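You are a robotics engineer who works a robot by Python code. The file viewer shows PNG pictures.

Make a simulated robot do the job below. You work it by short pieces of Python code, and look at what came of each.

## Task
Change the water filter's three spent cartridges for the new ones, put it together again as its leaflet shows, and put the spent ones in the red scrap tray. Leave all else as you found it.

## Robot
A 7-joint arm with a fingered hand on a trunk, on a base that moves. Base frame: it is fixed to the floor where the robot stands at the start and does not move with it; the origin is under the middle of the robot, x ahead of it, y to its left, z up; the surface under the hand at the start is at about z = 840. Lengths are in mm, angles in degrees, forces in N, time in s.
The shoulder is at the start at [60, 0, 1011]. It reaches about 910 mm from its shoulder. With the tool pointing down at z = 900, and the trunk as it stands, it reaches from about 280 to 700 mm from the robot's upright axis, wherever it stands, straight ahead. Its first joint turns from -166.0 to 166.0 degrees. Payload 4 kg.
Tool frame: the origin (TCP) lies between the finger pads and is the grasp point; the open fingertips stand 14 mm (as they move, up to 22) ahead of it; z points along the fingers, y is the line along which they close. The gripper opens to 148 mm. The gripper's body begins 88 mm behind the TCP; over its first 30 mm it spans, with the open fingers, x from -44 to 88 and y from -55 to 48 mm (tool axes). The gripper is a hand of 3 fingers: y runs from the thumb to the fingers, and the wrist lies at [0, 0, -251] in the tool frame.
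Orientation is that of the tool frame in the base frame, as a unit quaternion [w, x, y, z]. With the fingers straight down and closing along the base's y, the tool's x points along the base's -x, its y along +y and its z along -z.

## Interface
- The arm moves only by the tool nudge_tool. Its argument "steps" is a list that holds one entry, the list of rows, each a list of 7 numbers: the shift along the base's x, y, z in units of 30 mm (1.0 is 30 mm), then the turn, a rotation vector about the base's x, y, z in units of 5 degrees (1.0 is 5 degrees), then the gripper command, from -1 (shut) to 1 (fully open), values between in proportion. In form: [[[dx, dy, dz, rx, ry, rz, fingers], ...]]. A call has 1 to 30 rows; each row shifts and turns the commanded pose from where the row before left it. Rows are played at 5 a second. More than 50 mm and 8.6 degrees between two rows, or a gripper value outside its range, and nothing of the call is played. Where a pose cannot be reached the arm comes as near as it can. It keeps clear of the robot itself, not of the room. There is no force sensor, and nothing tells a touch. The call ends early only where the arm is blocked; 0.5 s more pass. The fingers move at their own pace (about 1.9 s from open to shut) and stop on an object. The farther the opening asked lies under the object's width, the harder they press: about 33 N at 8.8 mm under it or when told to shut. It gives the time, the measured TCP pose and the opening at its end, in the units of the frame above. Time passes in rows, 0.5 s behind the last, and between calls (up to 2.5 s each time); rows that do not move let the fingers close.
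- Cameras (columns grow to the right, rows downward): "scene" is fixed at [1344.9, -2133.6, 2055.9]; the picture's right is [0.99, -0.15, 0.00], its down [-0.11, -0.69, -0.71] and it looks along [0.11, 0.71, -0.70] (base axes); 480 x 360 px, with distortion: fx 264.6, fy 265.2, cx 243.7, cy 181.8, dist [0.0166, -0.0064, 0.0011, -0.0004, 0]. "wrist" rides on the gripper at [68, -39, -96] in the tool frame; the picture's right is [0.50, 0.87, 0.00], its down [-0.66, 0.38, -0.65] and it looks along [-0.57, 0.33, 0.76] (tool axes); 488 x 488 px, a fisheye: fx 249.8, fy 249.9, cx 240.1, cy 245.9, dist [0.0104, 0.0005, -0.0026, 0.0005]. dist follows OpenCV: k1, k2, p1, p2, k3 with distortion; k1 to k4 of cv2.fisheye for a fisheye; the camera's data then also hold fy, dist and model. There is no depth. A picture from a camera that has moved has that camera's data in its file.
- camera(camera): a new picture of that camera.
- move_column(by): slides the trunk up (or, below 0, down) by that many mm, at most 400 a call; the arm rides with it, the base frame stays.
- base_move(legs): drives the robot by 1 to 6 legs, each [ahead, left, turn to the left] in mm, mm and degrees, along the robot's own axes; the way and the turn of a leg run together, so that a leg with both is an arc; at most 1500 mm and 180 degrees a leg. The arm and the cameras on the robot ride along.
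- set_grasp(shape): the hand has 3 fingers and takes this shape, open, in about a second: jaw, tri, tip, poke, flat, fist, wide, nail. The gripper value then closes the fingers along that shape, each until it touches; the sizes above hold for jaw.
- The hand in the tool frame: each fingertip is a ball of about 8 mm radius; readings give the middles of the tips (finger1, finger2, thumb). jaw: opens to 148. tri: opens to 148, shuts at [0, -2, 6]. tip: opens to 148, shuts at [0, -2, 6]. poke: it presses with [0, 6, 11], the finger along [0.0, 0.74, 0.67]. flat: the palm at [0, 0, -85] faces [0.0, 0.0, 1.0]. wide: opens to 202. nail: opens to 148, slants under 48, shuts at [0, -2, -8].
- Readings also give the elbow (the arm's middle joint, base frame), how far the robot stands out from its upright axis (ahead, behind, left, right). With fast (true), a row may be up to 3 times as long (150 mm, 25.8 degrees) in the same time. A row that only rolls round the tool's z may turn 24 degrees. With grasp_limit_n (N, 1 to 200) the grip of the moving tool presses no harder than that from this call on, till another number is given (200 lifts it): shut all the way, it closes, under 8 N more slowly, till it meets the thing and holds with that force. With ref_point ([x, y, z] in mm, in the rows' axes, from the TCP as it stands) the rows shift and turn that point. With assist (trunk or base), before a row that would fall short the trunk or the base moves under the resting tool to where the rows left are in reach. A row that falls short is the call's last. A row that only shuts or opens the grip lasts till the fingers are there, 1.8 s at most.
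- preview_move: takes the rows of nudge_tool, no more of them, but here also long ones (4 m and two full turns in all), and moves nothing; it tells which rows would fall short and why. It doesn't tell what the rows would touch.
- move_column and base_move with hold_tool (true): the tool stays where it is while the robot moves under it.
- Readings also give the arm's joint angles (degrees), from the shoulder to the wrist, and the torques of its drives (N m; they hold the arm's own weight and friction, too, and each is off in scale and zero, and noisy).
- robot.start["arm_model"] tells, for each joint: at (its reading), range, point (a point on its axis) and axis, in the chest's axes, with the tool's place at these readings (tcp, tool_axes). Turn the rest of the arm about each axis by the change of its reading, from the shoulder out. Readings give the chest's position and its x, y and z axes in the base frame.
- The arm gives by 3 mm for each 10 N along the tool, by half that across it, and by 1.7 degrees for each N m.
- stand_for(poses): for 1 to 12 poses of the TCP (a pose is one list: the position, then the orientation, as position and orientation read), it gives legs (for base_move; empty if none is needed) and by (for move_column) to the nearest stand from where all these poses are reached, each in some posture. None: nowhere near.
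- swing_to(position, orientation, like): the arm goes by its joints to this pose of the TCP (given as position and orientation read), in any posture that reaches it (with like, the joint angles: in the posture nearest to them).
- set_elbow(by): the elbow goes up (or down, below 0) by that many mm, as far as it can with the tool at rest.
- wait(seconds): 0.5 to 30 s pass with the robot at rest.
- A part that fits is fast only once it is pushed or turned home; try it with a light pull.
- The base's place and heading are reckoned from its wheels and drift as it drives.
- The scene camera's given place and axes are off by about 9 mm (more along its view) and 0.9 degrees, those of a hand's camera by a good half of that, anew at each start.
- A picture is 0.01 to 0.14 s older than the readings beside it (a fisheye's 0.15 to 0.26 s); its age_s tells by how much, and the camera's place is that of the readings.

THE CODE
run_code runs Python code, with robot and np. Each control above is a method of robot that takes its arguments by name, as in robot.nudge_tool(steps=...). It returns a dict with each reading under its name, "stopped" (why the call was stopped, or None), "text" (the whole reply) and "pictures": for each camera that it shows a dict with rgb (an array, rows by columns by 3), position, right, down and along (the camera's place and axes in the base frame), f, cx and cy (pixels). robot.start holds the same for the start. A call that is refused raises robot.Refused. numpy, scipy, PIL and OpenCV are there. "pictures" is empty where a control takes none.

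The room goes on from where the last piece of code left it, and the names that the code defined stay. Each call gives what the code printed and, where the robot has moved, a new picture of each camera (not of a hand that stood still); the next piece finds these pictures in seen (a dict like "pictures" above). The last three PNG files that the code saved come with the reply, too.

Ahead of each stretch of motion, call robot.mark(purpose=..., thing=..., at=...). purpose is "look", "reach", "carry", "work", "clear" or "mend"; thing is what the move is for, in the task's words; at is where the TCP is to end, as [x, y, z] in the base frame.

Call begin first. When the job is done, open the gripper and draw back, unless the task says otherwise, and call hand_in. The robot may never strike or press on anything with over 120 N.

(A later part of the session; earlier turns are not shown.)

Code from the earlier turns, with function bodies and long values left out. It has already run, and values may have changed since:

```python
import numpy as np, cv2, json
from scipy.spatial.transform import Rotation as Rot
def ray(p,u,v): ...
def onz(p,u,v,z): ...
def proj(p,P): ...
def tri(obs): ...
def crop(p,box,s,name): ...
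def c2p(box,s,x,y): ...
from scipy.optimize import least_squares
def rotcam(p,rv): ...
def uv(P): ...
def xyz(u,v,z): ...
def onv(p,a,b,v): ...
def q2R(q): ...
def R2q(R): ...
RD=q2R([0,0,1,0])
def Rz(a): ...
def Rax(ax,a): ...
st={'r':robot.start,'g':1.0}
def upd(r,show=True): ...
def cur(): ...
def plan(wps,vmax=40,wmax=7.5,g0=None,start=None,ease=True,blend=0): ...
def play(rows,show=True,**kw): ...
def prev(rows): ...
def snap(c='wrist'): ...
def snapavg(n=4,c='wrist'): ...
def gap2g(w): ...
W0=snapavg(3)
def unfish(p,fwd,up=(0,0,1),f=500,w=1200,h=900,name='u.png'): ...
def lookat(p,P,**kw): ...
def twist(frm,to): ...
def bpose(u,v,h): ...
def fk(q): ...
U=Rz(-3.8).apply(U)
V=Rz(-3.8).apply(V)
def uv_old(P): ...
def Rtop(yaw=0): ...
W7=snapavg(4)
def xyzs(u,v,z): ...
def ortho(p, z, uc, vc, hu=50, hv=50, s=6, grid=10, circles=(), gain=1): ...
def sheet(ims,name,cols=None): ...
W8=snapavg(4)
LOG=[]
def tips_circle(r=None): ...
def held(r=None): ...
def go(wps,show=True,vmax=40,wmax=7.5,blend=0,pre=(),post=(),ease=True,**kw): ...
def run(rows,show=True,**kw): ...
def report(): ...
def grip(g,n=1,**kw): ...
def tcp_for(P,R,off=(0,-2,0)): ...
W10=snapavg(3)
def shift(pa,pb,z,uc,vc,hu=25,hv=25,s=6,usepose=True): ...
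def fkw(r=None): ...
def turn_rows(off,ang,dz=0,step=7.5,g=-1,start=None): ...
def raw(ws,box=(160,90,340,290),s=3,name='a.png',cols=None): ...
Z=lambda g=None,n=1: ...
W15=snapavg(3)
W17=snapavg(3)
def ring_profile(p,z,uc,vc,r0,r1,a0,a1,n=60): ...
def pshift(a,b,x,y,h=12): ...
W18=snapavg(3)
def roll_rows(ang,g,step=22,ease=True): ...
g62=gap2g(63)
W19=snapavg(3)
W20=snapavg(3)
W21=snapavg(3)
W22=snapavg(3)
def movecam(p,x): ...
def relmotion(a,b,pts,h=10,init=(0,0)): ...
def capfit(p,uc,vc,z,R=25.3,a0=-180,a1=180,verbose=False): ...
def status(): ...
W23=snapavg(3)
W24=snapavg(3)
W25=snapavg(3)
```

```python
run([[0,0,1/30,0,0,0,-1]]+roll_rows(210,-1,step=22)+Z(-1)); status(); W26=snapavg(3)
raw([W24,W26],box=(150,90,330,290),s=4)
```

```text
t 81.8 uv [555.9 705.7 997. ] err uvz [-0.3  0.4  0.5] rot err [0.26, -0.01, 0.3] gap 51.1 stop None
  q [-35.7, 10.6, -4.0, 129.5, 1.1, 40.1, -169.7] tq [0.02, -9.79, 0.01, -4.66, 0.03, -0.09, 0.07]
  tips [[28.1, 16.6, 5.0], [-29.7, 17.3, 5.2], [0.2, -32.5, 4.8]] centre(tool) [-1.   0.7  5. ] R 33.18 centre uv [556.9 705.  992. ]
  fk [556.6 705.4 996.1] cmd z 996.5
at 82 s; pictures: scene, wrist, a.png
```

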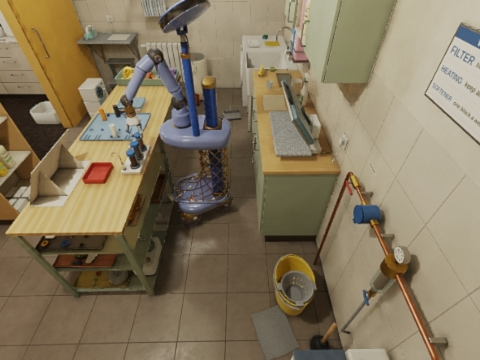

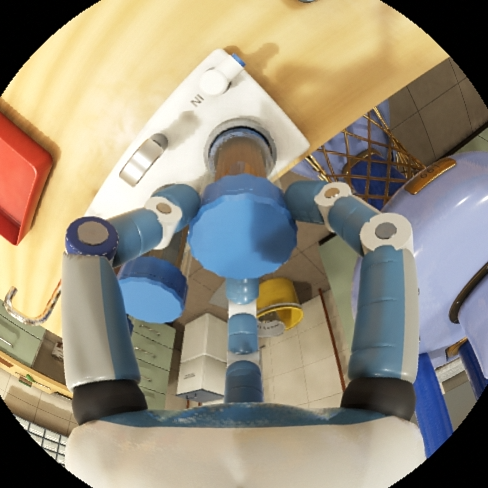

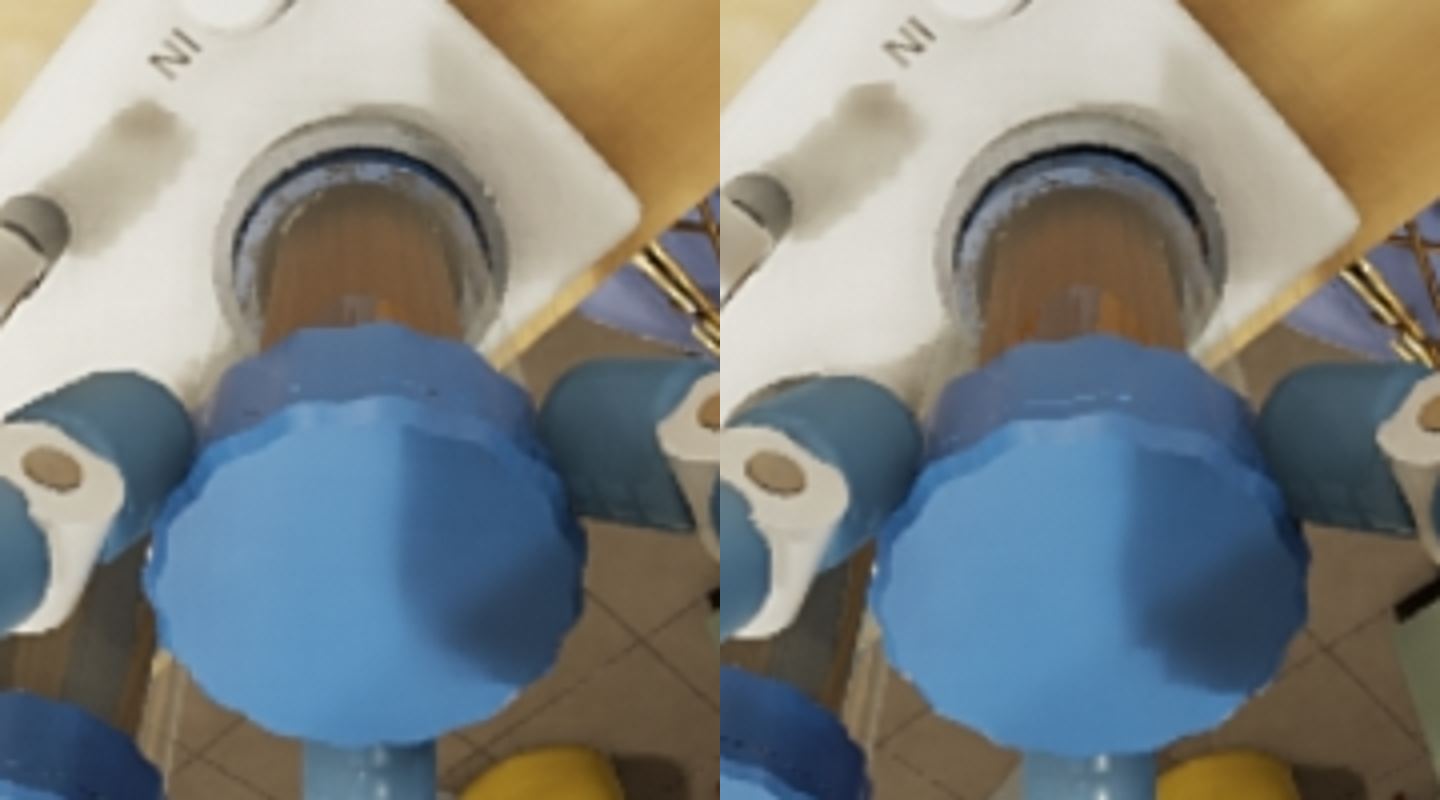

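```python
robot.mark(purpose="carry",thing="first housing",at=[float(x) for x in xyz(410,790,965)])
p=st['cmd'][0]
go([(p+[0,0,15],None,-1,8),(p+[0,0,135],None,-1,25)],post=Z(-1)); status(); W27=snapavg(4)
U27=lookat(W27,xyz(550,700,950),f=1300,up=W27['down'],name='a.png')
```

```text
t 84.5 uv [ 557.8  703.6 1131.5] err uvz [ 1.6 -1.6  0. ] rot err [-0.1, 0.06, 0.06] gap 51.2 stop None
  q [-35.1, -2.3, -2.9, 117.2, -0.2, 65.0, -168.0] tq [0.2, -7.59, 0.35, -5.84, -0.07, -0.11, 0.02]
  tips [[28.1, 16.6, 5.0], [-29.7, 17.3, 5.2], [0.2, -32.5, 4.8]] centre(tool) [-1.   0.7  5. ] R 33.18 centre uv [ 558.7  702.9 1126.5]
  fk [ 557.2  705.1 1131.2] cmd z 1131.5
at 85 s; pictures: scene, wrist, a.png
```

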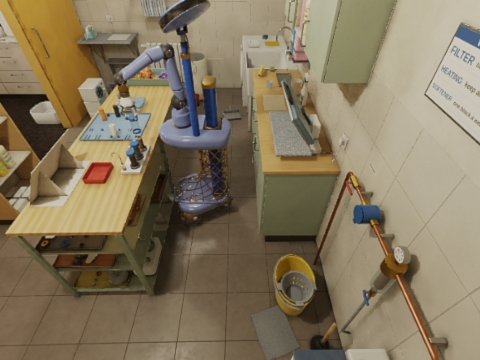

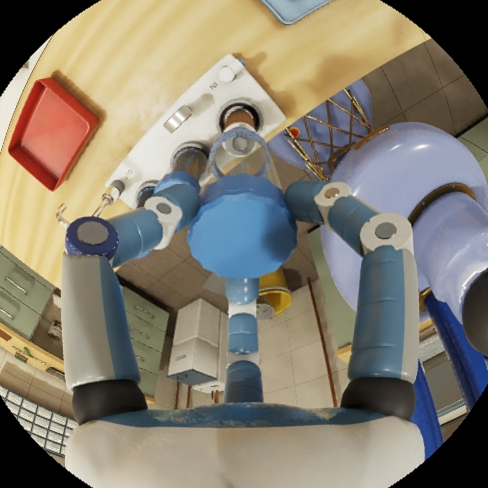

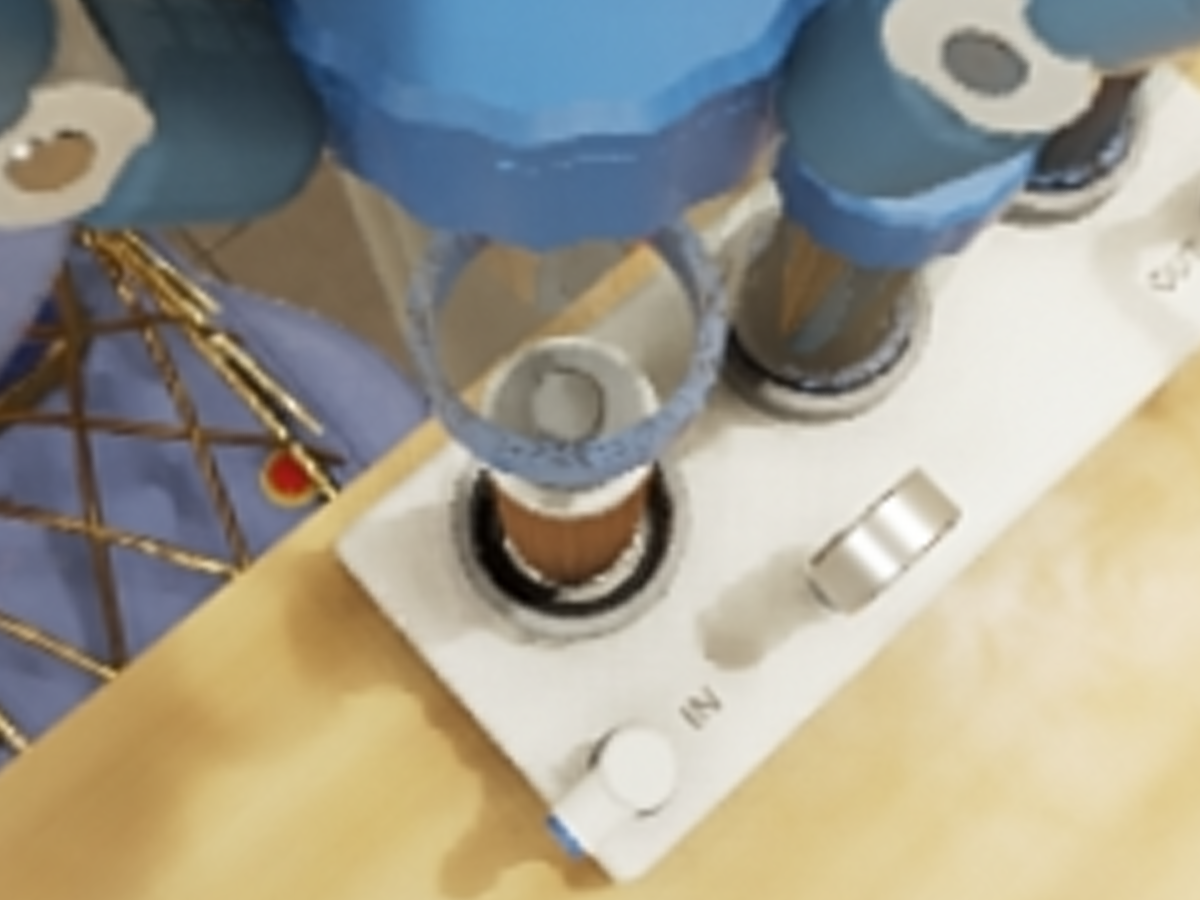

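```python
CAL=[W7,W8,W10,W15,W17,W18,W19,W20,W21,W22,W23,W24,W25,W26,W27]
def down_view(p,name=None,f=300,w=1000):
    return unfish(p,[0,0,-1],up=-U,f=f,w=w,h=w,name=name)
# mask of the hand in the raw picture
handmask=np.full((488,488),255,np.uint8)
for poly in [[(55,240),(70,200),(90,150),(150,160),(200,175),(205,215),(120,270),(150,400),(60,420)],[(430,240),(440,200),(390,150),(330,160),(275,175),(280,215),(350,270),(335,400),(430,420)],[(220,270),(265,270),(265,410),(220,410)],[(0,395),(488,395),(488,488),(0,488)],[(178,170),(305,170),(305,285),(178,285)]]:
    cv2.fillPoly(handmask,[np.array(poly)],0)
yy,xx=np.mgrid[:488,:488]; handmask[np.hypot(xx-240,yy-246)>272]=0; handmask[:4]=0; handmask[:,:4]=0; handmask[:,-4:]=0
sift=cv2.SIFT_create(contrastThreshold=0.015)
FE=[]
for p in CAL:
    q=down_view(p); pm=dict(p); pm['rgb']=np.repeat(handmask[...,None],3,2); m=down_view(pm)['rgb'][...,0]
    kp,de=sift.detectAndCompute(cv2.cvtColor(q['rgb'],cv2.COLOR_RGB2GRAY),(m>250).astype(np.uint8))
    px=np.array([k.pt for k in kp])-0.25; D=np.array([ray(q,*x)[1] for x in px]); rawpx=proj(p,p['position']+100*D)
    FE.append((rawpx,de,D,np.array([k.angle for k in kp])))
print([len(f[0]) for f in FE])
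bf=cv2.BFMatcher(); par={}
def find(a):
    while par.setdefault(a,a)!=a: a=par[a]
    return a
for i in range(len(CAL)):
    for j in range(i+1,len(CAL)):
        for m,n in bf.knnMatch(FE[i][1],FE[j][1],k=2):
            if m.distance>0.7*n.distance: continue
            da=(FE[i][3][m.queryIdx]-FE[j][3][m.trainIdx]+180)%360-180
            if abs(da)>30: continue
            d1=FE[i][2][m.queryIdx];d2=FE[j][2][m.trainIdx]; bl=CAL[j]['position']-CAL[i]['position']
            nn=np.cross(bl,d1); 
            if np.linalg.norm(bl)>15 and abs(nn@d2)/np.linalg.norm(nn)>0.04: continue
            if np.linalg.norm(bl)<=15 and np.linalg.norm(d1-d2)>0.08: continue
            par[find((i,m.queryIdx))]=find((j,m.trainIdx))
tracks={}
for a in list(par): tracks.setdefault(find(a),[]).append(a)
TR=[]
for t in tracks.values():
    t=list({a[0]:a for a in t}.values())
    if len(t)<3: continue
    ps=np.array([CAL[i]['position'] for i,_ in t])
    if np.ptp(ps,axis=0).max()<50: continue
    obs=[(CAL[i],*FE[i][0][k]) for i,k in t]; X,e=tri(obs); dist=np.linalg.norm(X-ps[0]); w=uv(X)
    if max(e)>0.03*dist or X[2]>1000 or X[2]<-150: continue
    if 430<w[0]<610 and 450<w[1]<790 and w[2]>800: continue
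    TR.append((X,[(i,FE[i][0][k]) for i,k in t]))
print(len(TR),np.bincount([i for t in TR for i,_ in t[1]]),np.histogram([t[0][2] for t in TR],bins=[-150,100,400,800,900,1000])[0])
```

```text
[861, 845, 714, 750, 716, 650, 778, 779, 666, 744, 1119, 735, 906, 705, 895]
59 [12 25 22 27 26  4  2 12 22  4 18  3 12  5 16] [ 5 28 18  7  1]
at 85 s; pictures: none, as the robot has not moved
```

```python
def patch(p,z,uc,vc,h,s):
    n=int(round(2*h*s)); g=(np.arange(n)+.5)/s-h; VV,UU=np.meshgrid(vc+g,uc+g)
    m=proj(p,xyzs(UU,VV,z).reshape(-1,3)).reshape(n,n,2).astype(np.float32)
    if 'gray' not in p: p['gray']=cv2.cvtColor(p['rgb'].astype(np.float32),cv2.COLOR_RGB2GRAY)
    return cv2.remap(p['gray'],m[...,0],m[...,1],cv2.INTER_CUBIC),cv2.remap(handmask,m[...,0],m[...,1],cv2.INTER_NEAREST)
def match(pa,pb,z,u,v,h,s,srch):
    A,ma=patch(pa,z,u,v,h,s); Bp,mb=patch(pb,z,u,v,h+srch,s); k=int(round(srch*s))
    if ma.min()==0 or mb[k:-k,k:-k].min()==0: return None
    res=cv2.matchTemplate(Bp,A,cv2.TM_CCOEFF_NORMED); _,mx,_,(x,y)=cv2.minMaxLoc(res)
    if x in(0,res.shape[1]-1) or y in (0,res.shape[0]-1): return None
    dx=0.5*(res[y,x-1]-res[y,x+1])/(res[y,x-1]-2*mx+res[y,x+1]); dy=0.5*(res[y-1,x]-res[y+1,x])/(res[y-1,x]-2*mx+res[y+1,x])
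    return u+(y+dy-k)/s, v+(x+dx-k)/s, mx
TR2=[]
for z,ur,vr,s,h,srch,md in [(843,(0,620),(250,1300),1.0,14,12,25),(0,(600,1500),(-400,2000),0.25,56,40,80),(205,(620,900),(600,1150),0.35,40,28,40)]:
    done=[]
    for ir in (14,0,1,10,12,7,8,3,6):
        p=CAL[ir]; uc=np.mean(ur);vc=np.mean(vr);hh=max(np.ptp(ur),np.ptp(vr))/2
        I,m=patch(p,z,uc,vc,hh,s); m=cv2.erode(m,np.ones((31,31),np.uint8))
        cs=cv2.goodFeaturesToTrack(cv2.GaussianBlur(I,(0,0),1.5),400,0.002,md*s,mask=m,blockSize=11)
        for x,y in cs[:,0]:
            u=uc-hh+(y+.5)/s; v=vc-hh+(x+.5)/s
            if not(ur[0]<u<ur[1] and vr[0]<v<vr[1]): continue
            if z>800 and 440<u and 430<v<800: continue
            if any(np.hypot(u-a,v-b)<md*0.7 for a,b in done): continue
            A,_=patch(p,z,u,v,h,s); A=cv2.GaussianBlur(A,(0,0),1.5); gx=cv2.Sobel(A,cv2.CV_32F,1,0);gy=cv2.Sobel(A,cv2.CV_32F,0,1)
            ev=np.linalg.eigvalsh([[np.mean(gx*gx),np.mean(gx*gy)],[np.mean(gx*gy),np.mean(gy*gy)]])
            if ev[0]<8 or ev[0]/ev[1]<0.12: continue
            ob=[(ir,proj(p,xyz(u,v,z))[0])]
            for j,q in enumerate(CAL):
                if j==ir: continue
                r=match(p,q,z,u,v,h,s,srch)
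                if r and r[2]>0.88: ob.append((j,proj(q,xyz(r[0],r[1],z))[0]))
            if len(ob)>=4: TR2.append((xyz(u,v,z),ob)); done.append((u,v))
    print(z,len(done))
print(np.bincount([i for t in TR2 for i,_ in t[1]]))
def mount(p,m):
    # m: camera shift in its own axes (mm), rotation in its own axes (deg)
    A=np.array([p['right'],p['down'],p['along']],float).T; uu,_,vt=np.linalg.svd(A); A=uu@vt
    q=dict(p); q['position']=np.array(p['position'],float)+A@m[:3]; A=A@Rot.from_rotvec(np.radians(m[3:6])).as_matrix()
    q['right'],q['down'],q['along']=A.T; return q
ALL=TR2+TR
oi=np.array([i for t in ALL for i,_ in t[1]]); op=np.array([k for k,t in enumerate(ALL) for _ in t[1]]); opx=np.array([x for t in ALL for _,x in t[1]]); nC=len(CAL)
def res(x):
    m=x[:6]; dc=x[6:6+6*nC].reshape(-1,6); X=x[6+6*nC:].reshape(-1,3); out=np.zeros_like(opx)
    for i in range(nC):
        s=oi==i
        if s.any(): out[s]=proj(movecam(mount(CAL[i],m),dc[i]),X[op[s]])-opx[s]
    return np.r_[out.ravel()/0.35,(dc/[.8,.8,.8,.12,.12,.12]).ravel(),m/[3,3,3,.5,.5,.5]]
from scipy.sparse import lil_matrix
x0=np.r_[np.zeros(6+6*nC),np.array([t[0] for t in ALL]).ravel()]
Sp=lil_matrix((2*len(oi)+6*nC+6,len(x0)),dtype=int)
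for k in range(len(oi)):
    Sp[2*k:2*k+2,:6]=1; Sp[2*k:2*k+2,6+6*oi[k]:12+6*oi[k]]=1; Sp[2*k:2*k+2,6+6*nC+3*op[k]:9+6*nC+3*op[k]]=1
for k in range(6*nC): Sp[2*len(oi)+k,6+k]=1
for k in range(6): Sp[2*len(oi)+6*nC+k,k]=1
r=least_squares(res,x0,jac_sparsity=Sp,loss='soft_l1',x_scale='jac',max_nfev=60)
print('mount',np.round(r.x[:6],2).tolist(),'med px',np.median(np.abs(r.fun[:2*len(oi)]))*.35, r.cost)
print(np.round(r.x[6:6+6*nC].reshape(-1,6),2).tolist())
Xs=r.x[6+6*nC:].reshape(-1,3); print(np.sort(Xs[:len(TR2),2]))
```

```text
843 8
0 9
205 14
[20 25 26  3  3  3  3  0 22  3 20  3  4  2  3]
mount [-3.17, -0.92, -0.83, -0.23, 0.01, 0.81] med px 0.167210411153647 703.3083356976163
[[-0.28, 0.16, -0.13, 0.76, 0.52, 0.69], [-0.38, 0.57, -0.25, 0.39, 0.02, 0.98], [1.31, 0.4, -0.59, 0.09, 0.02, 1.13], [-2.08, 1.27, 0.53, 0.03, -0.09, 1.05], [-3.37, 0.37, -0.59, 0.15, 0.0, 0.95], [1.94, -3.45, 0.16, -0.03, -0.13, -0.85], [-3.53, -0.35, 2.64, -0.67, 0.2, 3.16], [-0.03, -0.52, 0.37, -0.09, -0.01, -0.22], [0.1, -1.54, 4.12, -0.2, -0.09, -3.57], [5.72, 0.55, -0.18, -0.1, -0.08, -2.34], [-0.18, 0.31, -0.3, 0.07, 0.02, -0.05], [4.7, 0.18, -0.83, 0.19, -0.21, -3.35], [-0.43, -1.0, 2.28, -0.4, 0.51, -3.73], [3.42, -2.17, -1.57, 0.02, -0.08, -0.2], [-0.42, 1.67, -0.17, 0.01, 0.3, 1.08]]
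[  5.9  38.6  63.   86.1 114.2 179.9 188.3 188.8 206.6 206.9 210.6 214.3
 248.1 250.7 255.1 263.3 272.8 277.8 279.5 285.4 290.4 301.3 303.3 832.1
 833.7 835.4 839.6 840.4 841.6 842.9 844.4]
at 85 s; pictures: none, as the robot has not moved
```

```python
def yawlag(p,a):
    q=rotcam(p,[0,0,np.radians(a)]); tcp=np.array(p['position'])+123.9*np.array(p['along']); q['position']=tcp+Rz(a).apply(np.array(p['position'])-tcp); return q
lag0=r.x[6:6+6*nC].reshape(-1,6)[:,5]-1.0
lag0[7]=-4; lag0[[10,13]]=[-3,-3]
# rough yaw lag of each picture from the floor and far room, against W27
def yaw_est(p,ref):
    best=[]
    for a in np.arange(-7,7.01,0.5):
        q=yawlag(p,a); A,ma=patch(ref,0,1000,700,1300,0.12); Bq,mb=patch(q,0,1000,700,1300,0.12); m=(ma>0)&(mb>0)
        hp=lambda I: cv2.GaussianBlur(I,(0,0),1)-cv2.GaussianBlur(I,(0,0),4)
        best.append((np.corrcoef(np.clip(hp(A)[m],-6,6),np.clip(hp(Bq)[m],-6,6))[0,1],a))
    return max(best)
def build_tracks(CAL,refs):
    T=[]
    for z,ur,vr,s,h,srch,md in [(841,(0,620),(250,1300),1.0,14,14,22),(0,(600,1500),(-400,2000),0.25,56,56,80),(250,(620,900),(600,1150),0.35,40,40,40)]:
        done=[]
        for ir in refs:
            p=CAL[ir]; uc=np.mean(ur);vc=np.mean(vr);hh=max(np.ptp(ur),np.ptp(vr))/2
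            I,m=patch(p,z,uc,vc,hh,s); m=cv2.erode(m,np.ones((31,31),np.uint8))
            cs=cv2.goodFeaturesToTrack(cv2.GaussianBlur(I,(0,0),1.5),400,0.002,md*s,mask=m,blockSize=11)
            for x,y in cs[:,0]:
                u=uc-hh+(y+.5)/s; v=vc-hh+(x+.5)/s
                if not(ur[0]<u<ur[1] and vr[0]<v<vr[1]): continue
                if z>800 and 440<u and 430<v<800: continue
                if any(np.hypot(u-a,v-b)<md*0.7 for a,b in done): continue
                A,_=patch(p,z,u,v,h,s); A=cv2.GaussianBlur(A,(0,0),1.5); gx=cv2.Sobel(A,cv2.CV_32F,1,0);gy=cv2.Sobel(A,cv2.CV_32F,0,1)
                ev=np.linalg.eigvalsh([[np.mean(gx*gx),np.mean(gx*gy)],[np.mean(gx*gy),np.mean(gy*gy)]])
                if ev[0]<5 or ev[0]/ev[1]<0.1: continue
                ob=[(ir,proj(p,xyz(u,v,z))[0])]
                for j,q in enumerate(CAL):
                    if j==ir: continue
                    rr=match(p,q,z,u,v,h,s,srch)
                    if rr and rr[2]>0.82: ob.append((j,proj(q,xyz(rr[0],rr[1],z))[0]))
                if len(ob)>=3: T.append((xyz(u,v,z),ob)); done.append((u,v))
        print(z,len(done))
    return T
def bundle(CAL,ALL,lagsig,possig,m0=np.zeros(6),lag=None):
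    oi=np.array([i for t in ALL for i,_ in t[1]]); op=np.array([k for k,t in enumerate(ALL) for _ in t[1]]); opx=np.array([x for t in ALL for _,x in t[1]]); nC=len(CAL)
    sig=np.array([[ps,ps,ps,.12,.12,.12,ls] for ls,ps in zip(lagsig,possig)])
    def cams(x): return [movecam(mount(yawlag(CAL[i],d[6]),x[:6]),d) for i,d in enumerate(x[6:6+7*nC].reshape(-1,7))]
    def res(x):
        X=x[6+7*nC:].reshape(-1,3); out=np.zeros_like(opx)
        for i,c in enumerate(cams(x)):
            s=oi==i
            if s.any(): out[s]=proj(c,X[op[s]])-opx[s]
        e=out.ravel()/0.3; e=np.sign(e)*np.sqrt(2*np.log1p(e*e/2))
        return np.r_[e,(x[6:6+7*nC].reshape(-1,7)/sig).ravel(),x[:6]/[3,3,3,.5,.5,.5]]
    d0=np.zeros((nC,7)); 
    if lag is not None: d0[:,6]=lag
    x0=np.r_[m0,d0.ravel(),np.array([t[0] for t in ALL]).ravel()]
    Sp=lil_matrix((2*len(oi)+7*nC+6,len(x0)),dtype=int)
    for k in range(len(oi)):
        Sp[2*k:2*k+2,:6]=1; Sp[2*k:2*k+2,6+7*oi[k]:13+7*oi[k]]=1; Sp[2*k:2*k+2,6+7*nC+3*op[k]:9+7*nC+3*op[k]]=1
    for k in range(7*nC): Sp[2*len(oi)+k,6+k]=1
    for k in range(6): Sp[2*len(oi)+7*nC+k,k]=1
    from scipy.optimize._numdiff import approx_derivative,group_columns
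    gr=group_columns(Sp)
    r=least_squares(res,x0,jac=lambda x:approx_derivative(res,x,method='2-point',abs_step=1e-4,sparsity=(Sp,gr)).toarray(),x_scale='jac',max_nfev=40)
    cov=np.linalg.inv(r.jac.T@r.jac+1e-9*np.eye(len(x0)))
    print('mount',np.round(r.x[:6],2).tolist(),'+-',np.round(np.sqrt(np.diag(cov)[:6]),2).tolist(),'med',np.median(np.abs(r.fun[:2*len(oi)]))*.3,r.cost)
    return r.x[:6],r.x[6:6+7*nC].reshape(-1,7),r.x[6+7*nC:].reshape(-1,3),cams(r.x)
lags=[yaw_est(p,W27) for p in CAL]; print(np.round(lags,2).tolist())
lag=np.array([l[1] if l[0]>0.1 else 0 for l in lags])
TR2=build_tracks([yawlag(p,a) for p,a in zip(CAL,lag)],(14,0,1,10,12,7,8,3,6,5,9))
print(np.bincount([i for t in TR2 for i,_ in t[1]]))
M,D,Xs,cams=bundle(CAL,TR2+TR,[1,.3,.1,1,.1,1,4,4,4,4,4,4,4,4,.1],[2.5,2.5]+[.9]*13,lag=lag)
print(np.round(D,2).tolist()); print(np.sort(Xs[:len(TR2),2]))
```

```text
[[0.06, -5.0], [0.03, 2.5], [0.04, 4.0], [0.21, 0.5], [0.2, 0.0], [0.16, -3.5], [0.01, 3.5], [0.03, 4.0], [0.13, -3.0], [0.17, -5.0], [0.04, 0.0], [0.18, -6.0], [0.02, -7.0], [0.2, -3.0], [1.0, 0.0]]
841 42
0 43
250 45
[48 64 60 34 30 35 11  6 51 39 36 34  6 39 37]
mount [-0.89, -1.83, -1.78, -0.17, 0.23, 0.16] +- [0.78, 2.05, 2.32, 0.07, 0.31, 0.35] med 0.127886929734087 1219.1917086612757
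[[-2.42, 3.6, -2.59, 0.42, 0.31, -0.01, -0.07], [-0.18, 2.05, 0.22, 0.05, -0.05, -0.01, -0.03], [0.02, -0.19, 0.69, -0.11, -0.11, -0.01, -0.01], [0.36, 0.65, 0.2, -0.06, -0.1, 0.01, 0.13], [-1.32, -0.06, -0.69, 0.05, -0.05, 0.01, 0.03], [1.22, -0.88, 0.63, 0.1, 0.17, -0.02, -2.46], [-1.54, -2.08, 0.14, -0.11, 0.15, -0.07, 1.2], [-0.19, -0.15, -0.64, -0.02, 0.05, 0.0, -3.05], [0.47, 0.12, 0.61, -0.02, -0.09, -0.01, -4.99], [1.33, 0.5, -0.38, -0.06, -0.06, 0.03, -3.97], [-0.34, 0.58, 0.65, -0.01, -0.06, -0.01, -1.43], [-0.36, 0.79, -0.61, 0.07, -0.28, -0.0, -4.96], [-0.47, -0.83, 0.17, -0.06, 0.14, 0.01, -6.87], [0.71, 0.07, -0.68, -0.07, -0.11, 0.01, -1.75], [0.55, 0.79, 0.24, -0.04, 0.11, 0.05, 0.02]]
[-877.1  -80.8  -79.1  -60.5  -23.5  -12.3  -11.4  -11.2   -8.9   -8.4
   -0.3   -0.2    0.9    9.9   13.8   13.8   14.3   17.    17.3   20.
   21.6   22.3   22.8   25.6   28.5   30.4   46.4   47.1  132.2  148.8
  153.7  154.2  155.9  161.8  164.6  179.8  195.5  205.8  216.6  234.5
  240.3  244.5  245.5  246.7  251.7  253.1  253.4  253.8  254.   255.1
  255.1  255.7  258.5  260.3  261.   261.2  262.6  262.9  264.3  264.4
  264.4  266.3  266.5  269.2  270.8  272.   273.1  275.2  276.6  277.4
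  282.7  286.4  289.8  291.7  295.4  299.9  309.3  317.5  329.6  337.8
  345.5  393.9  399.3  399.5  412.   413.4  427.1  478.1  787.9  819.
  820.8  824.5  828.9  832.2  832.7  833.2  833.6  835.   835.2  835.6
  836.   837.   838.1  838.3  838.7  838.7  840.4  840.7  842.1  842.2
  843.   843.2  843.3  843.3  843.4  844.4  845.3  846.1  846.4  850.6
  855.8  855.8  859.3  859.9  862.5  864.4  868.6  873.   878.8  887.6]
at 85 s; pictures: none, as the robot has not moved
```

```python
st['yaw']=140.
def goy(wps,vmax=36,wmax=16,g=None,blend=0,settle=0,show=True,**kw):
    """tool straight down; wps: (pos,yaw,grip[,vmax]); yaw is unwrapped"""
    p=st['cmd'][0]; P=[np.r_[p,st['yaw'],st['g']]]; L=[0]
    for w in wps:
        n=P[-1].copy()
        if w[0] is not None: n[:3]=w[0]
        if w[1] is not None: n[3]=w[1]
        if len(w)>2 and w[2] is not None: n[4]=w[2]
        vm=w[3] if len(w)>3 else vmax
        L.append(L[-1]+max(np.linalg.norm(n[:3]-P[-1][:3])/vm,abs(n[3]-P[-1][3])/wmax,1e-3)); P.append(n)
    P=np.array(P); T=L[-1]; at=lambda s:np.array([np.interp(s,L,P[:,k]) for k in range(5)])
    if T>1.2: w=np.ones(int(np.ceil(T+1))); w[0]=w[-1]=.5
    else: w=np.ones(max(1,int(np.ceil(T))))
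    rows=[]; a0=P[0]
    for s in np.cumsum(w)/w.sum()*T:
        h=min(blend,s,T-s); a=np.mean([at(s+d) for d in np.linspace(-h,h,9)],0) if h>1e-6 else at(s)
        rows.append([*map(float,(a-a0)[:3]/30),0,0,float(a[3]-a0[3])/5,float(np.clip(a[4],-1,1))]); a0=a
    rows+=[[0,0,0,0,0,0,rows[-1][6]]]*settle
    if max(abs(w[5])*5 for w in rows)>8.5: kw['fast']=True
    if kw.pop('preview',False): return prev(rows)
    st['yaw']=P[-1][3]
    return run(rows,show,**kw)
HS={1:xyz(405,790,0),2:xyz(405,700,0),3:xyz(405,612,0)}
def at_z(P,z): P=np.array(P,float); P[2]=z; return P
goy([(at_z(HS[1],1100),10),(at_z(HS[1],972),-30,None,30)],blend=1.5,settle=2); status(); W28=snapavg(3)
goy([(at_z(HS[1],963),None,None,3)],settle=1); status(); W29=snapavg(3)
raw([W28,W29],s=4)
```

```text
t 88.0 uv [402.7 790.9 969.6] err uvz [-2.3  0.9 -2.4] rot err [0.41, 0.07, 0.18] gap 51.3 stop None
  q [-33.8, 31.2, -27.7, 107.0, 19.0, 46.4, -34.1] tq [0.26, -15.43, -1.87, -5.01, -0.07, 0.05, -0.02]
  tips [[28.1, 16.6, 5.0], [-29.7, 17.3, 5.2], [0.2, -32.5, 4.8]] centre(tool) [-1.   0.7  5. ] R 33.18 centre uv [401.6 791.5 964.6]
  fk [402.6 790.5 969.7] cmd z 972.0
t 89.0 uv [404.8 790.9 962.4] err uvz [-0.2  0.9 -0.6] rot err [0.36, -0.04, 0.34] gap 51.3 stop None
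  q [-33.6, 31.8, -27.2, 107.6, 19.4, 45.2, -34.5] tq [0.14, -15.54, -1.77, -4.64, -0.03, 0.05, 0.03]
  tips [[28.1, 16.6, 5.0], [-29.7, 17.3, 5.2], [0.2, -32.5, 4.8]] centre(tool) [-1.   0.7  5. ] R 33.18 centre uv [403.8 791.4 957.4]
  fk [404.4 789.8 962. ] cmd z 963.0
at 89 s; pictures: scene, wrist, a.png
```

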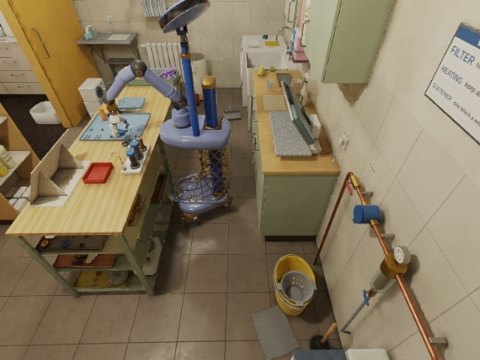

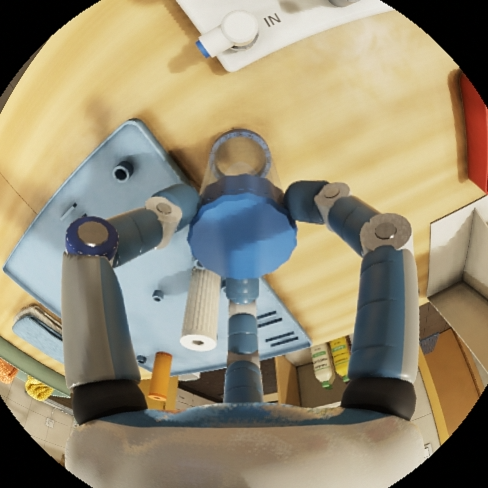

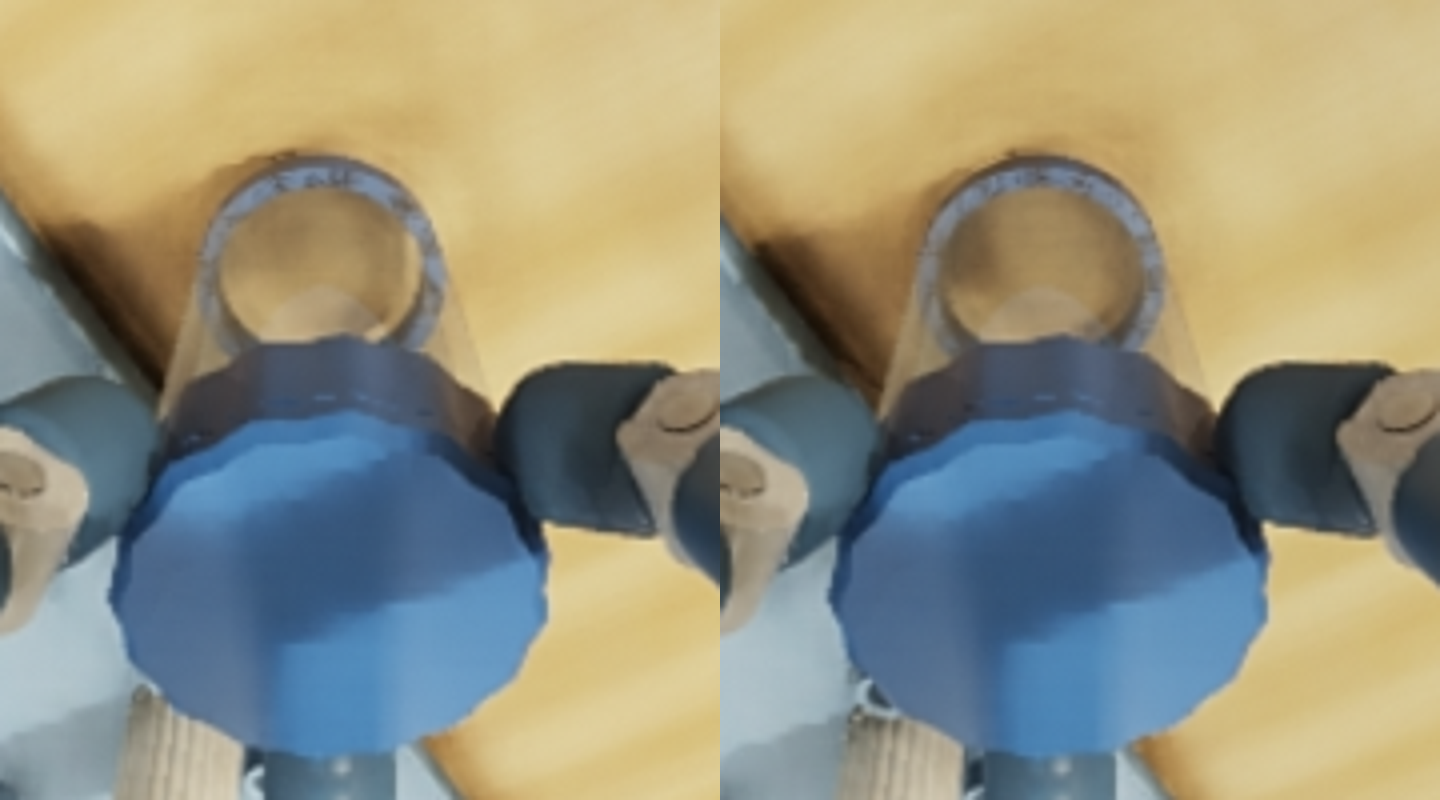

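```python
def jac(q):
    p0,R0_=fk(q); J=np.zeros((6,7))
    for i in range(7):
        qq=np.array(q,float); qq[i]+=0.05; p,R=fk(qq); J[:3,i]=(p-p0)/1000/np.radians(.05); J[3:,i]=(R*R0_.inv()).as_rotvec()/np.radians(.05)
    return J
def force(r0,r=None):
    """force on the tool (u,v,z) in N and moment, from the change of torques since r0"""
    r=r or st['r']; dt=np.array(r['joint torques'])-np.array(r0['joint torques']); J=jac(r['joint angles'])
    w=np.array([.4,.5,.4,.35,.12,.15,.04]); A=np.vstack([J.T/w[:,None],np.diag([0,0,0,1/.6,1/.6,0])]); F=-np.linalg.lstsq(A,np.r_[dt/w,np.zeros(6)],rcond=None)[0]
    h=Rz(r['robot x, y, heading'][2]); f=h.apply(F[:3]); m=h.apply(F[3:])
    return np.array([f@U,f@V,f[2]]),np.array([m@U,m@V,m[2]])
def down_till(zmin,step=2.5,fz=4,r0=None):
    r0=r0 or st['r']
    while st['cmd'][0][2]>zmin+.01:
        dz=min(step,st['cmd'][0][2]-zmin); run([[0,0,-dz/30,0,0,0,st['g']]],False); F,m=force(r0)
        print('  cmd',round(st['cmd'][0][2],1),'fk',uv(fkw()[0]),'F',F,'M',np.round(m,2).tolist())
        if F[2]>fz: return True
    return False
down_till(950,3)
W30=snapavg(3); raw([W29,W30],s=4)
```

```text
cmd 960.0 fk [404.2 791.5 959.3] F [ 0.4 -0.3  1.1] M [0.11, 0.03, -0.04]
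  cmd 957.0 fk [404.3 791.1 955.5] F [-0.3  0.2 -0.3] M [-0.12, -0.04, 0.01]
  cmd 954.0 fk [406.  791.1 954.2] F [0.2 1.5 5.2] M [-0.09, 0.11, -0.05]
at 90 s; pictures: scene, wrist, a.png
```

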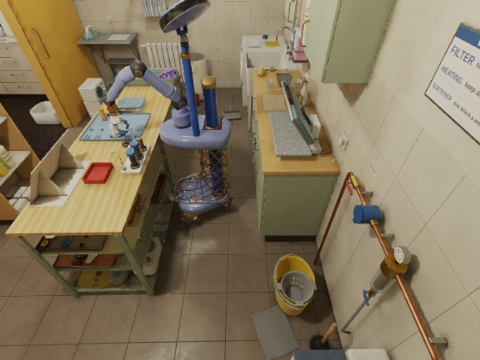

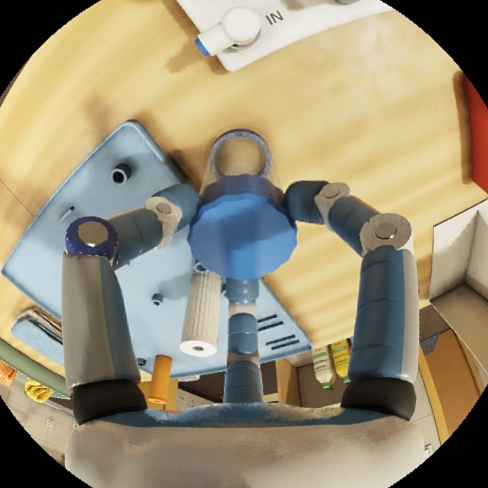

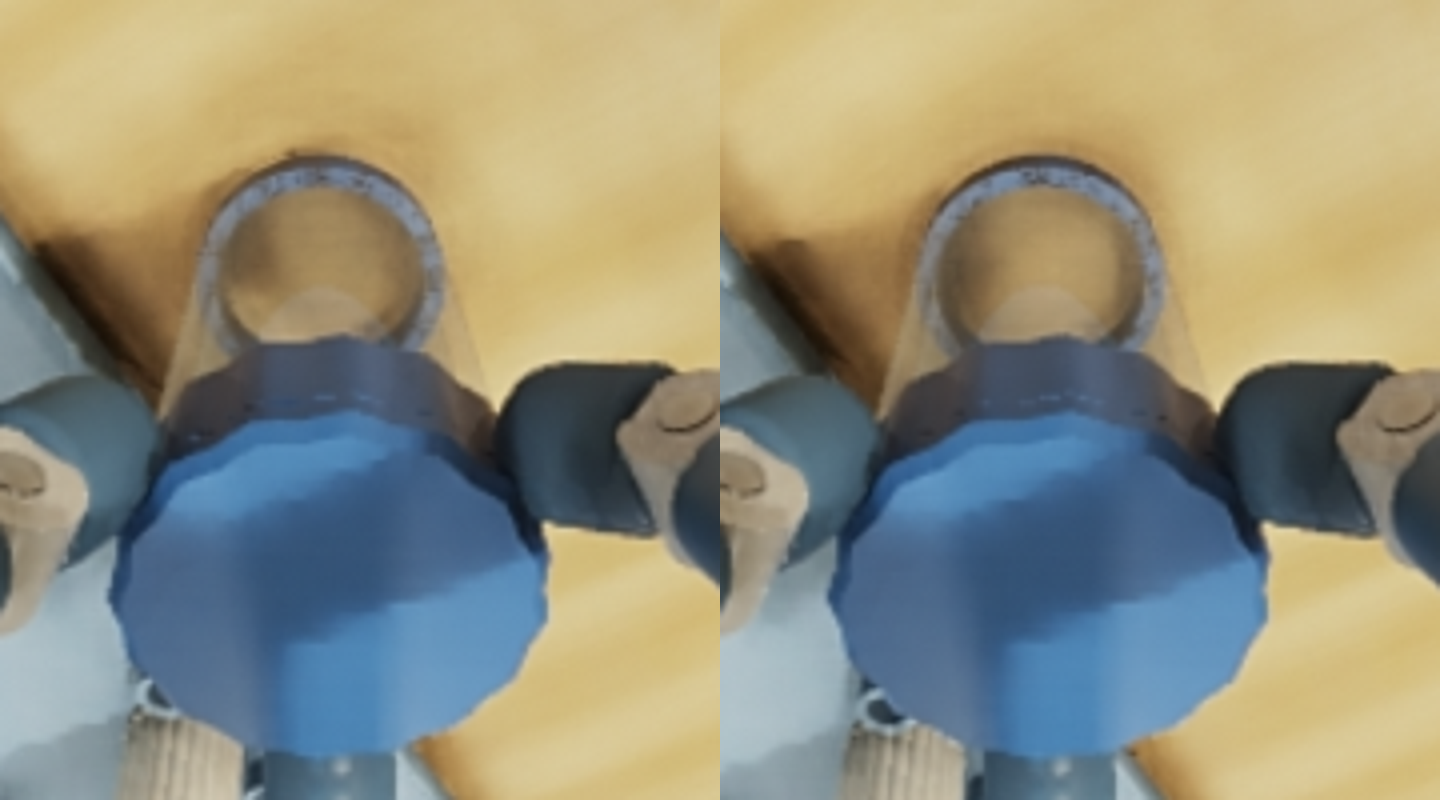

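```python
HZ={1:955.5}
g70=gap2g(70)
robot.mark(purpose="clear",thing="first housing",at=[float(x) for x in at_z(HS[1],1000)])
grip(g70,1,show=False)
robot.mark(purpose="reach",thing="second housing",at=[float(x) for x in xyz(557,615,987)])
goy([(at_z(HS[1],1030),-45,None,25),(xyz(557,615.5,1030),-200)],blend=1.2,settle=3); status(); W31=snapavg(3); r31=st['r']
sheet([ortho(W31,990,557,615,45,45,7,circles=[(557,615.5,26)]),ortho(W27,872,545,630,75,125,4)],'a.png')
```

```text
t 95.1 uv [ 556.4  615.8 1028.7] err uvz [-0.6  0.3 -1.3] rot err [-0.22, 0.08, 0.2] gap 71.1 stop None
  q [-100.0, 31.8, -71.1, 116.8, 36.3, 57.5, 150.0] tq [0.56, -9.38, -3.52, -4.87, 0.03, -0.07, -0.02]
  tips [[37.2, 22.6, 4.9], [-36.7, 21.8, 6.0], [-0.1, -44.0, 4.9]] centre(tool) [ 0.5 -0.6  5.3] R 43.42 centre uv [ 555.6  615.7 1023.4]
  fk [ 556.5  616.1 1028.3] cmd z 1030.0
at 95 s; pictures: scene, wrist, a.png
```

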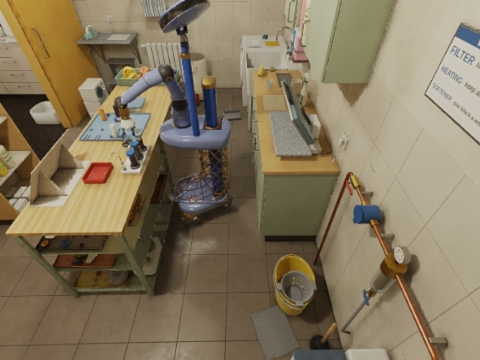

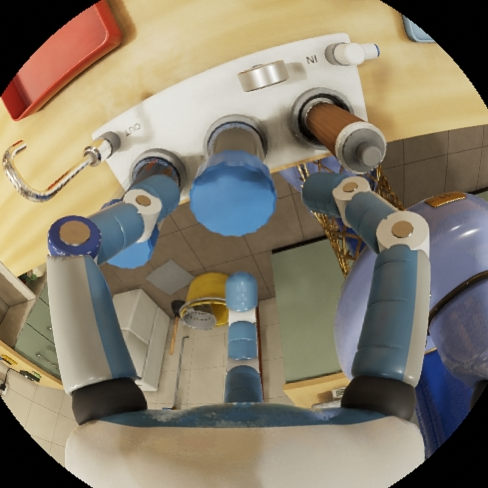

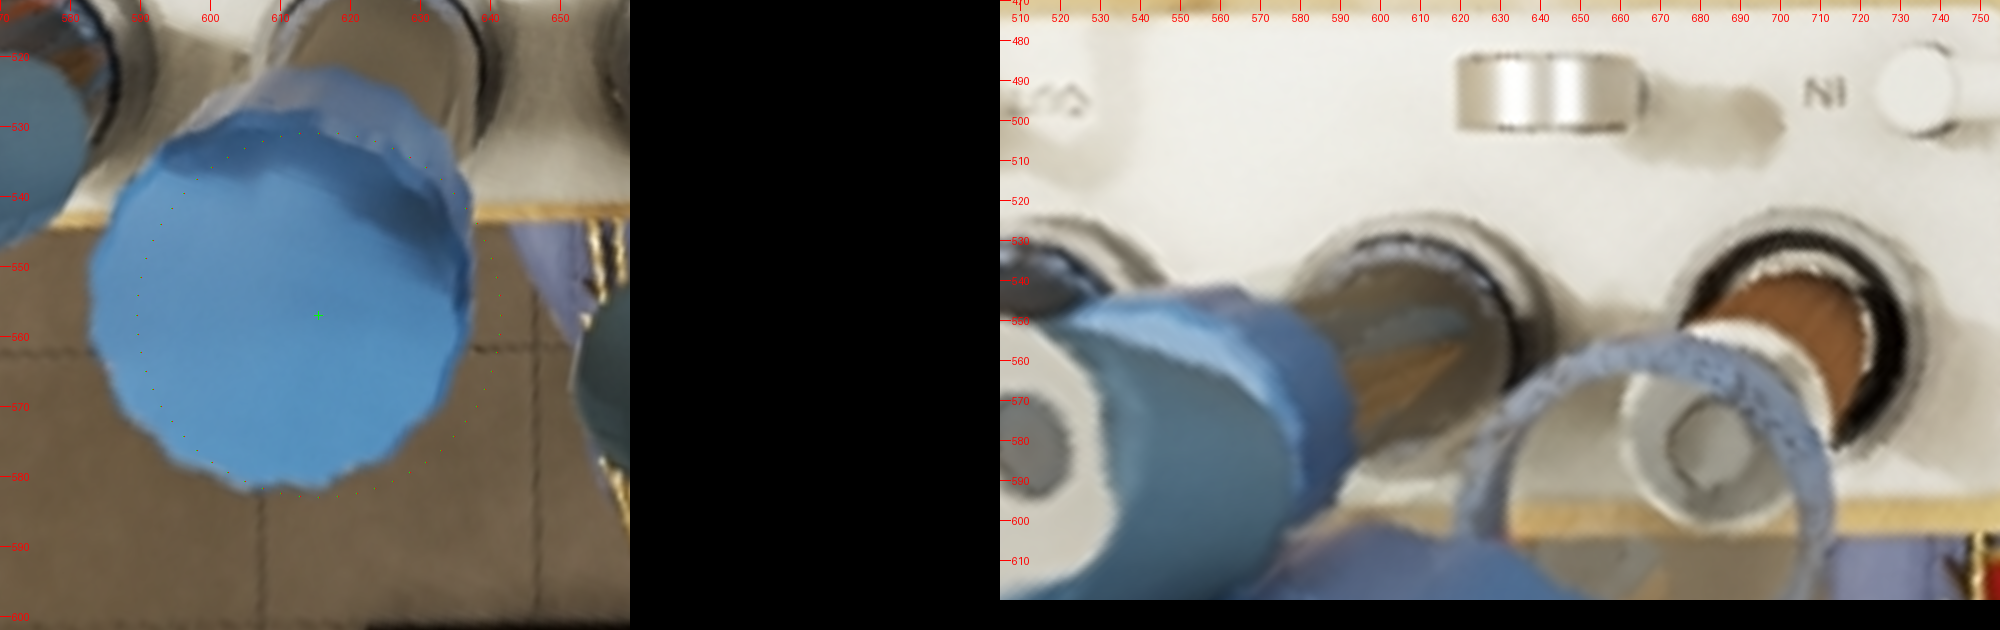

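```python
def camaxes(p):
    A=np.array([p['right'],p['down'],p['along']],float).T; uu,_,vt=np.linalg.svd(A); return Rot.from_matrix(uu@vt)
allp={k:v for k,v in globals().items() if k[0]=='W' and k[1:].isdigit() and isinstance(v,dict)}
cs=[];rs=[]
for k,p in allp.items():
    best=min(LOG,key=lambda l:np.linalg.norm(np.array(l[0]['position'])+q2R(l[0]['orientation']).apply([69.6,-38.1,-98.5])-p['position'])+100*(q2R(l[0]['orientation']).inv()*camaxes(p)*(RD.inv()*camaxes(W0)).inv()).magnitude())
    r=best[0]; R=q2R(r['orientation']); c=R.inv().apply(np.array(p['position'])-r['position'])
    if np.linalg.norm(c-[69,-39,-97])<6: cs.append(c); rs.append((R.inv()*camaxes(p)).as_quat())
cs=np.array(cs); CT=cs.mean(0); RT=Rot.from_quat(rs).mean(); print(len(cs),CT,cs.std(0),np.round(RT.as_matrix().T,3).tolist(),np.round(np.degrees((Rot.from_quat(rs)*RT.inv()).as_rotvec()).std(0),3).tolist())
d=np.array([fkw(l[0])[0]-l[0]['position'] for l in LOG]); print('fk-reading',d.mean(0),d.std(0))
dr=np.degrees([(fkw(l[0])[1]*q2R(l[0]['orientation']).inv()).as_rotvec() for l in LOG]); print(np.round(dr.mean(0),2).tolist(),np.round(dr.std(0),2).tolist())
MOUNT=np.array([0,0,0,-0.17,0.1,0.1])
def pose_est(p=None,r=None):
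    r=r or st['r']; f,Rf=fkw(r); R=Rot.from_quat([q2R(r['orientation']).as_quat(),Rf.as_quat()]).mean(); Ps=[f,f,np.array(r['position'],float)]
    if p is not None: Ps.append(np.array(p['position'])-R.apply(CT))
    return np.mean(Ps,0),R
def fixcam(p,r=None):
    P,R=pose_est(p,r); q=dict(p); q['position']=P+R.apply(CT); q['right'],q['down'],q['along']=(R*RT).as_matrix().T
    q=mount(q,MOUNT); q['tcp']=P; q['R']=R; q['r']=r or st['r']; q['cmd']=st['cmd']; return q
def look(n=4): return fixcam(snapavg(n))
F31=fixcam(W31,r31); print(uv(F31['tcp']))
F10=fixcam(W10,LOG[1][0]); c10=uv(F10['tcp']+F10['R'].apply([-2.8,-1,0])); print(c10)
sheet([ortho(F10,987.5,556,705,35,35,9,circles=[(c10[0],c10[1],26.5)]),ortho(F31,987.5,556,610,35,35,9,circles=[(556.5,609.5,26.5)])],'a.png')
```

```text
23 [ 67.7 -39.1 -96.7] [1.1 1.2 1.2] [[0.5, 0.866, -0.001], [-0.656, 0.378, -0.654], [-0.566, 0.327, 0.757]] [0.088, 0.075, 0.093]
fk-reading [-0.1 -0.6 -0.2] [0.7 0.8 0.7]
[-0.01, 0.01, 0.14] [0.08, 0.08, 0.09]
[ 556.1  615.8 1028.3]
[556.6 705.  987.1]
at 95 s; pictures: a.png
```

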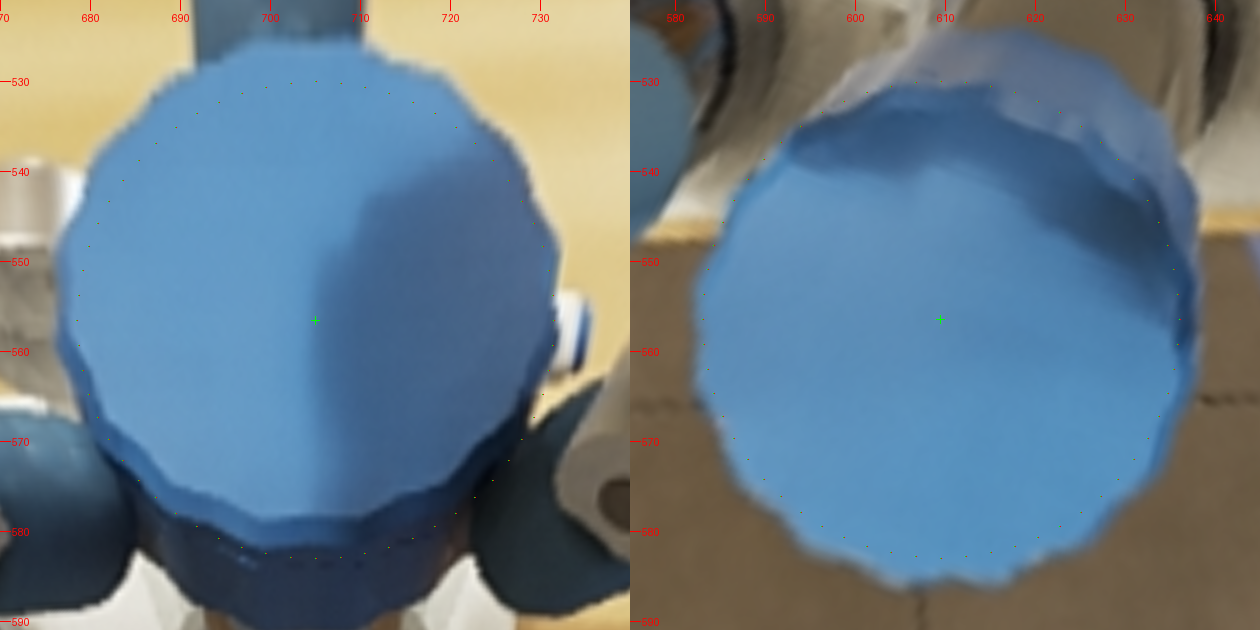

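```python
H={1:at_z(xyz(555.8,705.4,0),0),2:xyz(555.9,610,0)}
for y in (-220,-226,-232):
    goy([(at_z(H[2],987),y)],vmax=20,wmax=8,preview=True)
```

```text
4 rows: every row is in reach
fingertips at the last pose, as now bent (base frame): [[941.0, -569.0, 982.0], [951.0, -643.0, 981.0], [883.0, -616.0, 982.0]]
5 rows: every row is in reach
fingertips at the last pose, as now bent (base frame): [[945.0, -571.0, 981.0], [947.0, -645.0, 981.0], [882.0, -611.0, 982.0]]
5 rows: every row is in reach
fingertips at the last pose, as now bent (base frame): [[949.0, -574.0, 981.0], [944.0, -647.0, 981.0], [882.0, -606.0, 982.0]]
at 95 s; pictures: scene, wrist
```

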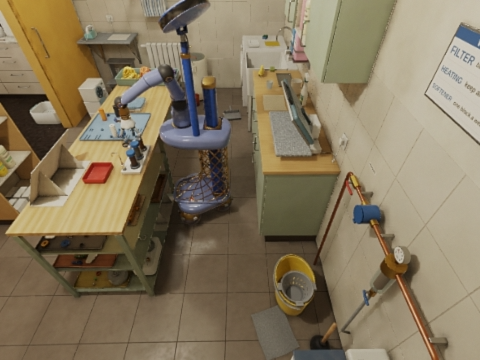

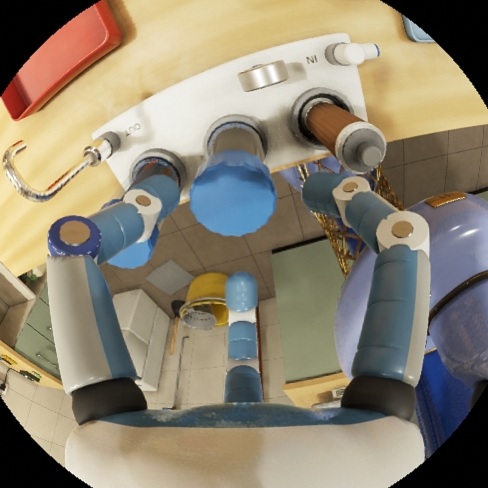

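```python
goy([(at_z(H[2],987),-222,gap2g(66))],vmax=16,wmax=8,settle=1); F32=look()
grip(-1,1,grasp_limit_n=25); status(); F33=look(); rg=st['r']
print(uv(F32['tcp']),uv(F33['tcp']))
```

```text
t 96.4 uv [555.9 610.8 985. ] err uvz [ 0.   0.8 -2. ] rot err [0.1, -0.06, 0.44] gap 67.6 stop None
  q [-97.9, 40.3, -69.7, 118.1, 46.8, 56.2, 164.4] tq [0.6, -10.97, -4.4, -3.9, 0.01, -0.12, -0.02]
t 98.2 uv [556.  610.4 984.5] err uvz [ 0.1  0.4 -2.5] rot err [0.14, -0.21, 0.52] gap 52.8 stop None
  q [-97.9, 40.4, -69.6, 118.1, 46.9, 56.2, 164.3] tq [-0.21, -13.29, -6.06, -5.15, -0.07, 0.01, 0.06]
  tips [[29.2, 15.4, 4.4], [-27.5, 16.9, 5.3], [-0.2, -32.2, 5.2]] centre(tool) [0.4 0.3 5. ] R 32.5 centre uv [556.2 610.9 979.5]
  fk [556.4 609.2 986.2] cmd z 987.0
[555.6 610.2 986.1] [556.  609.8 985.6]
at 98 s; pictures: scene, wrist
```

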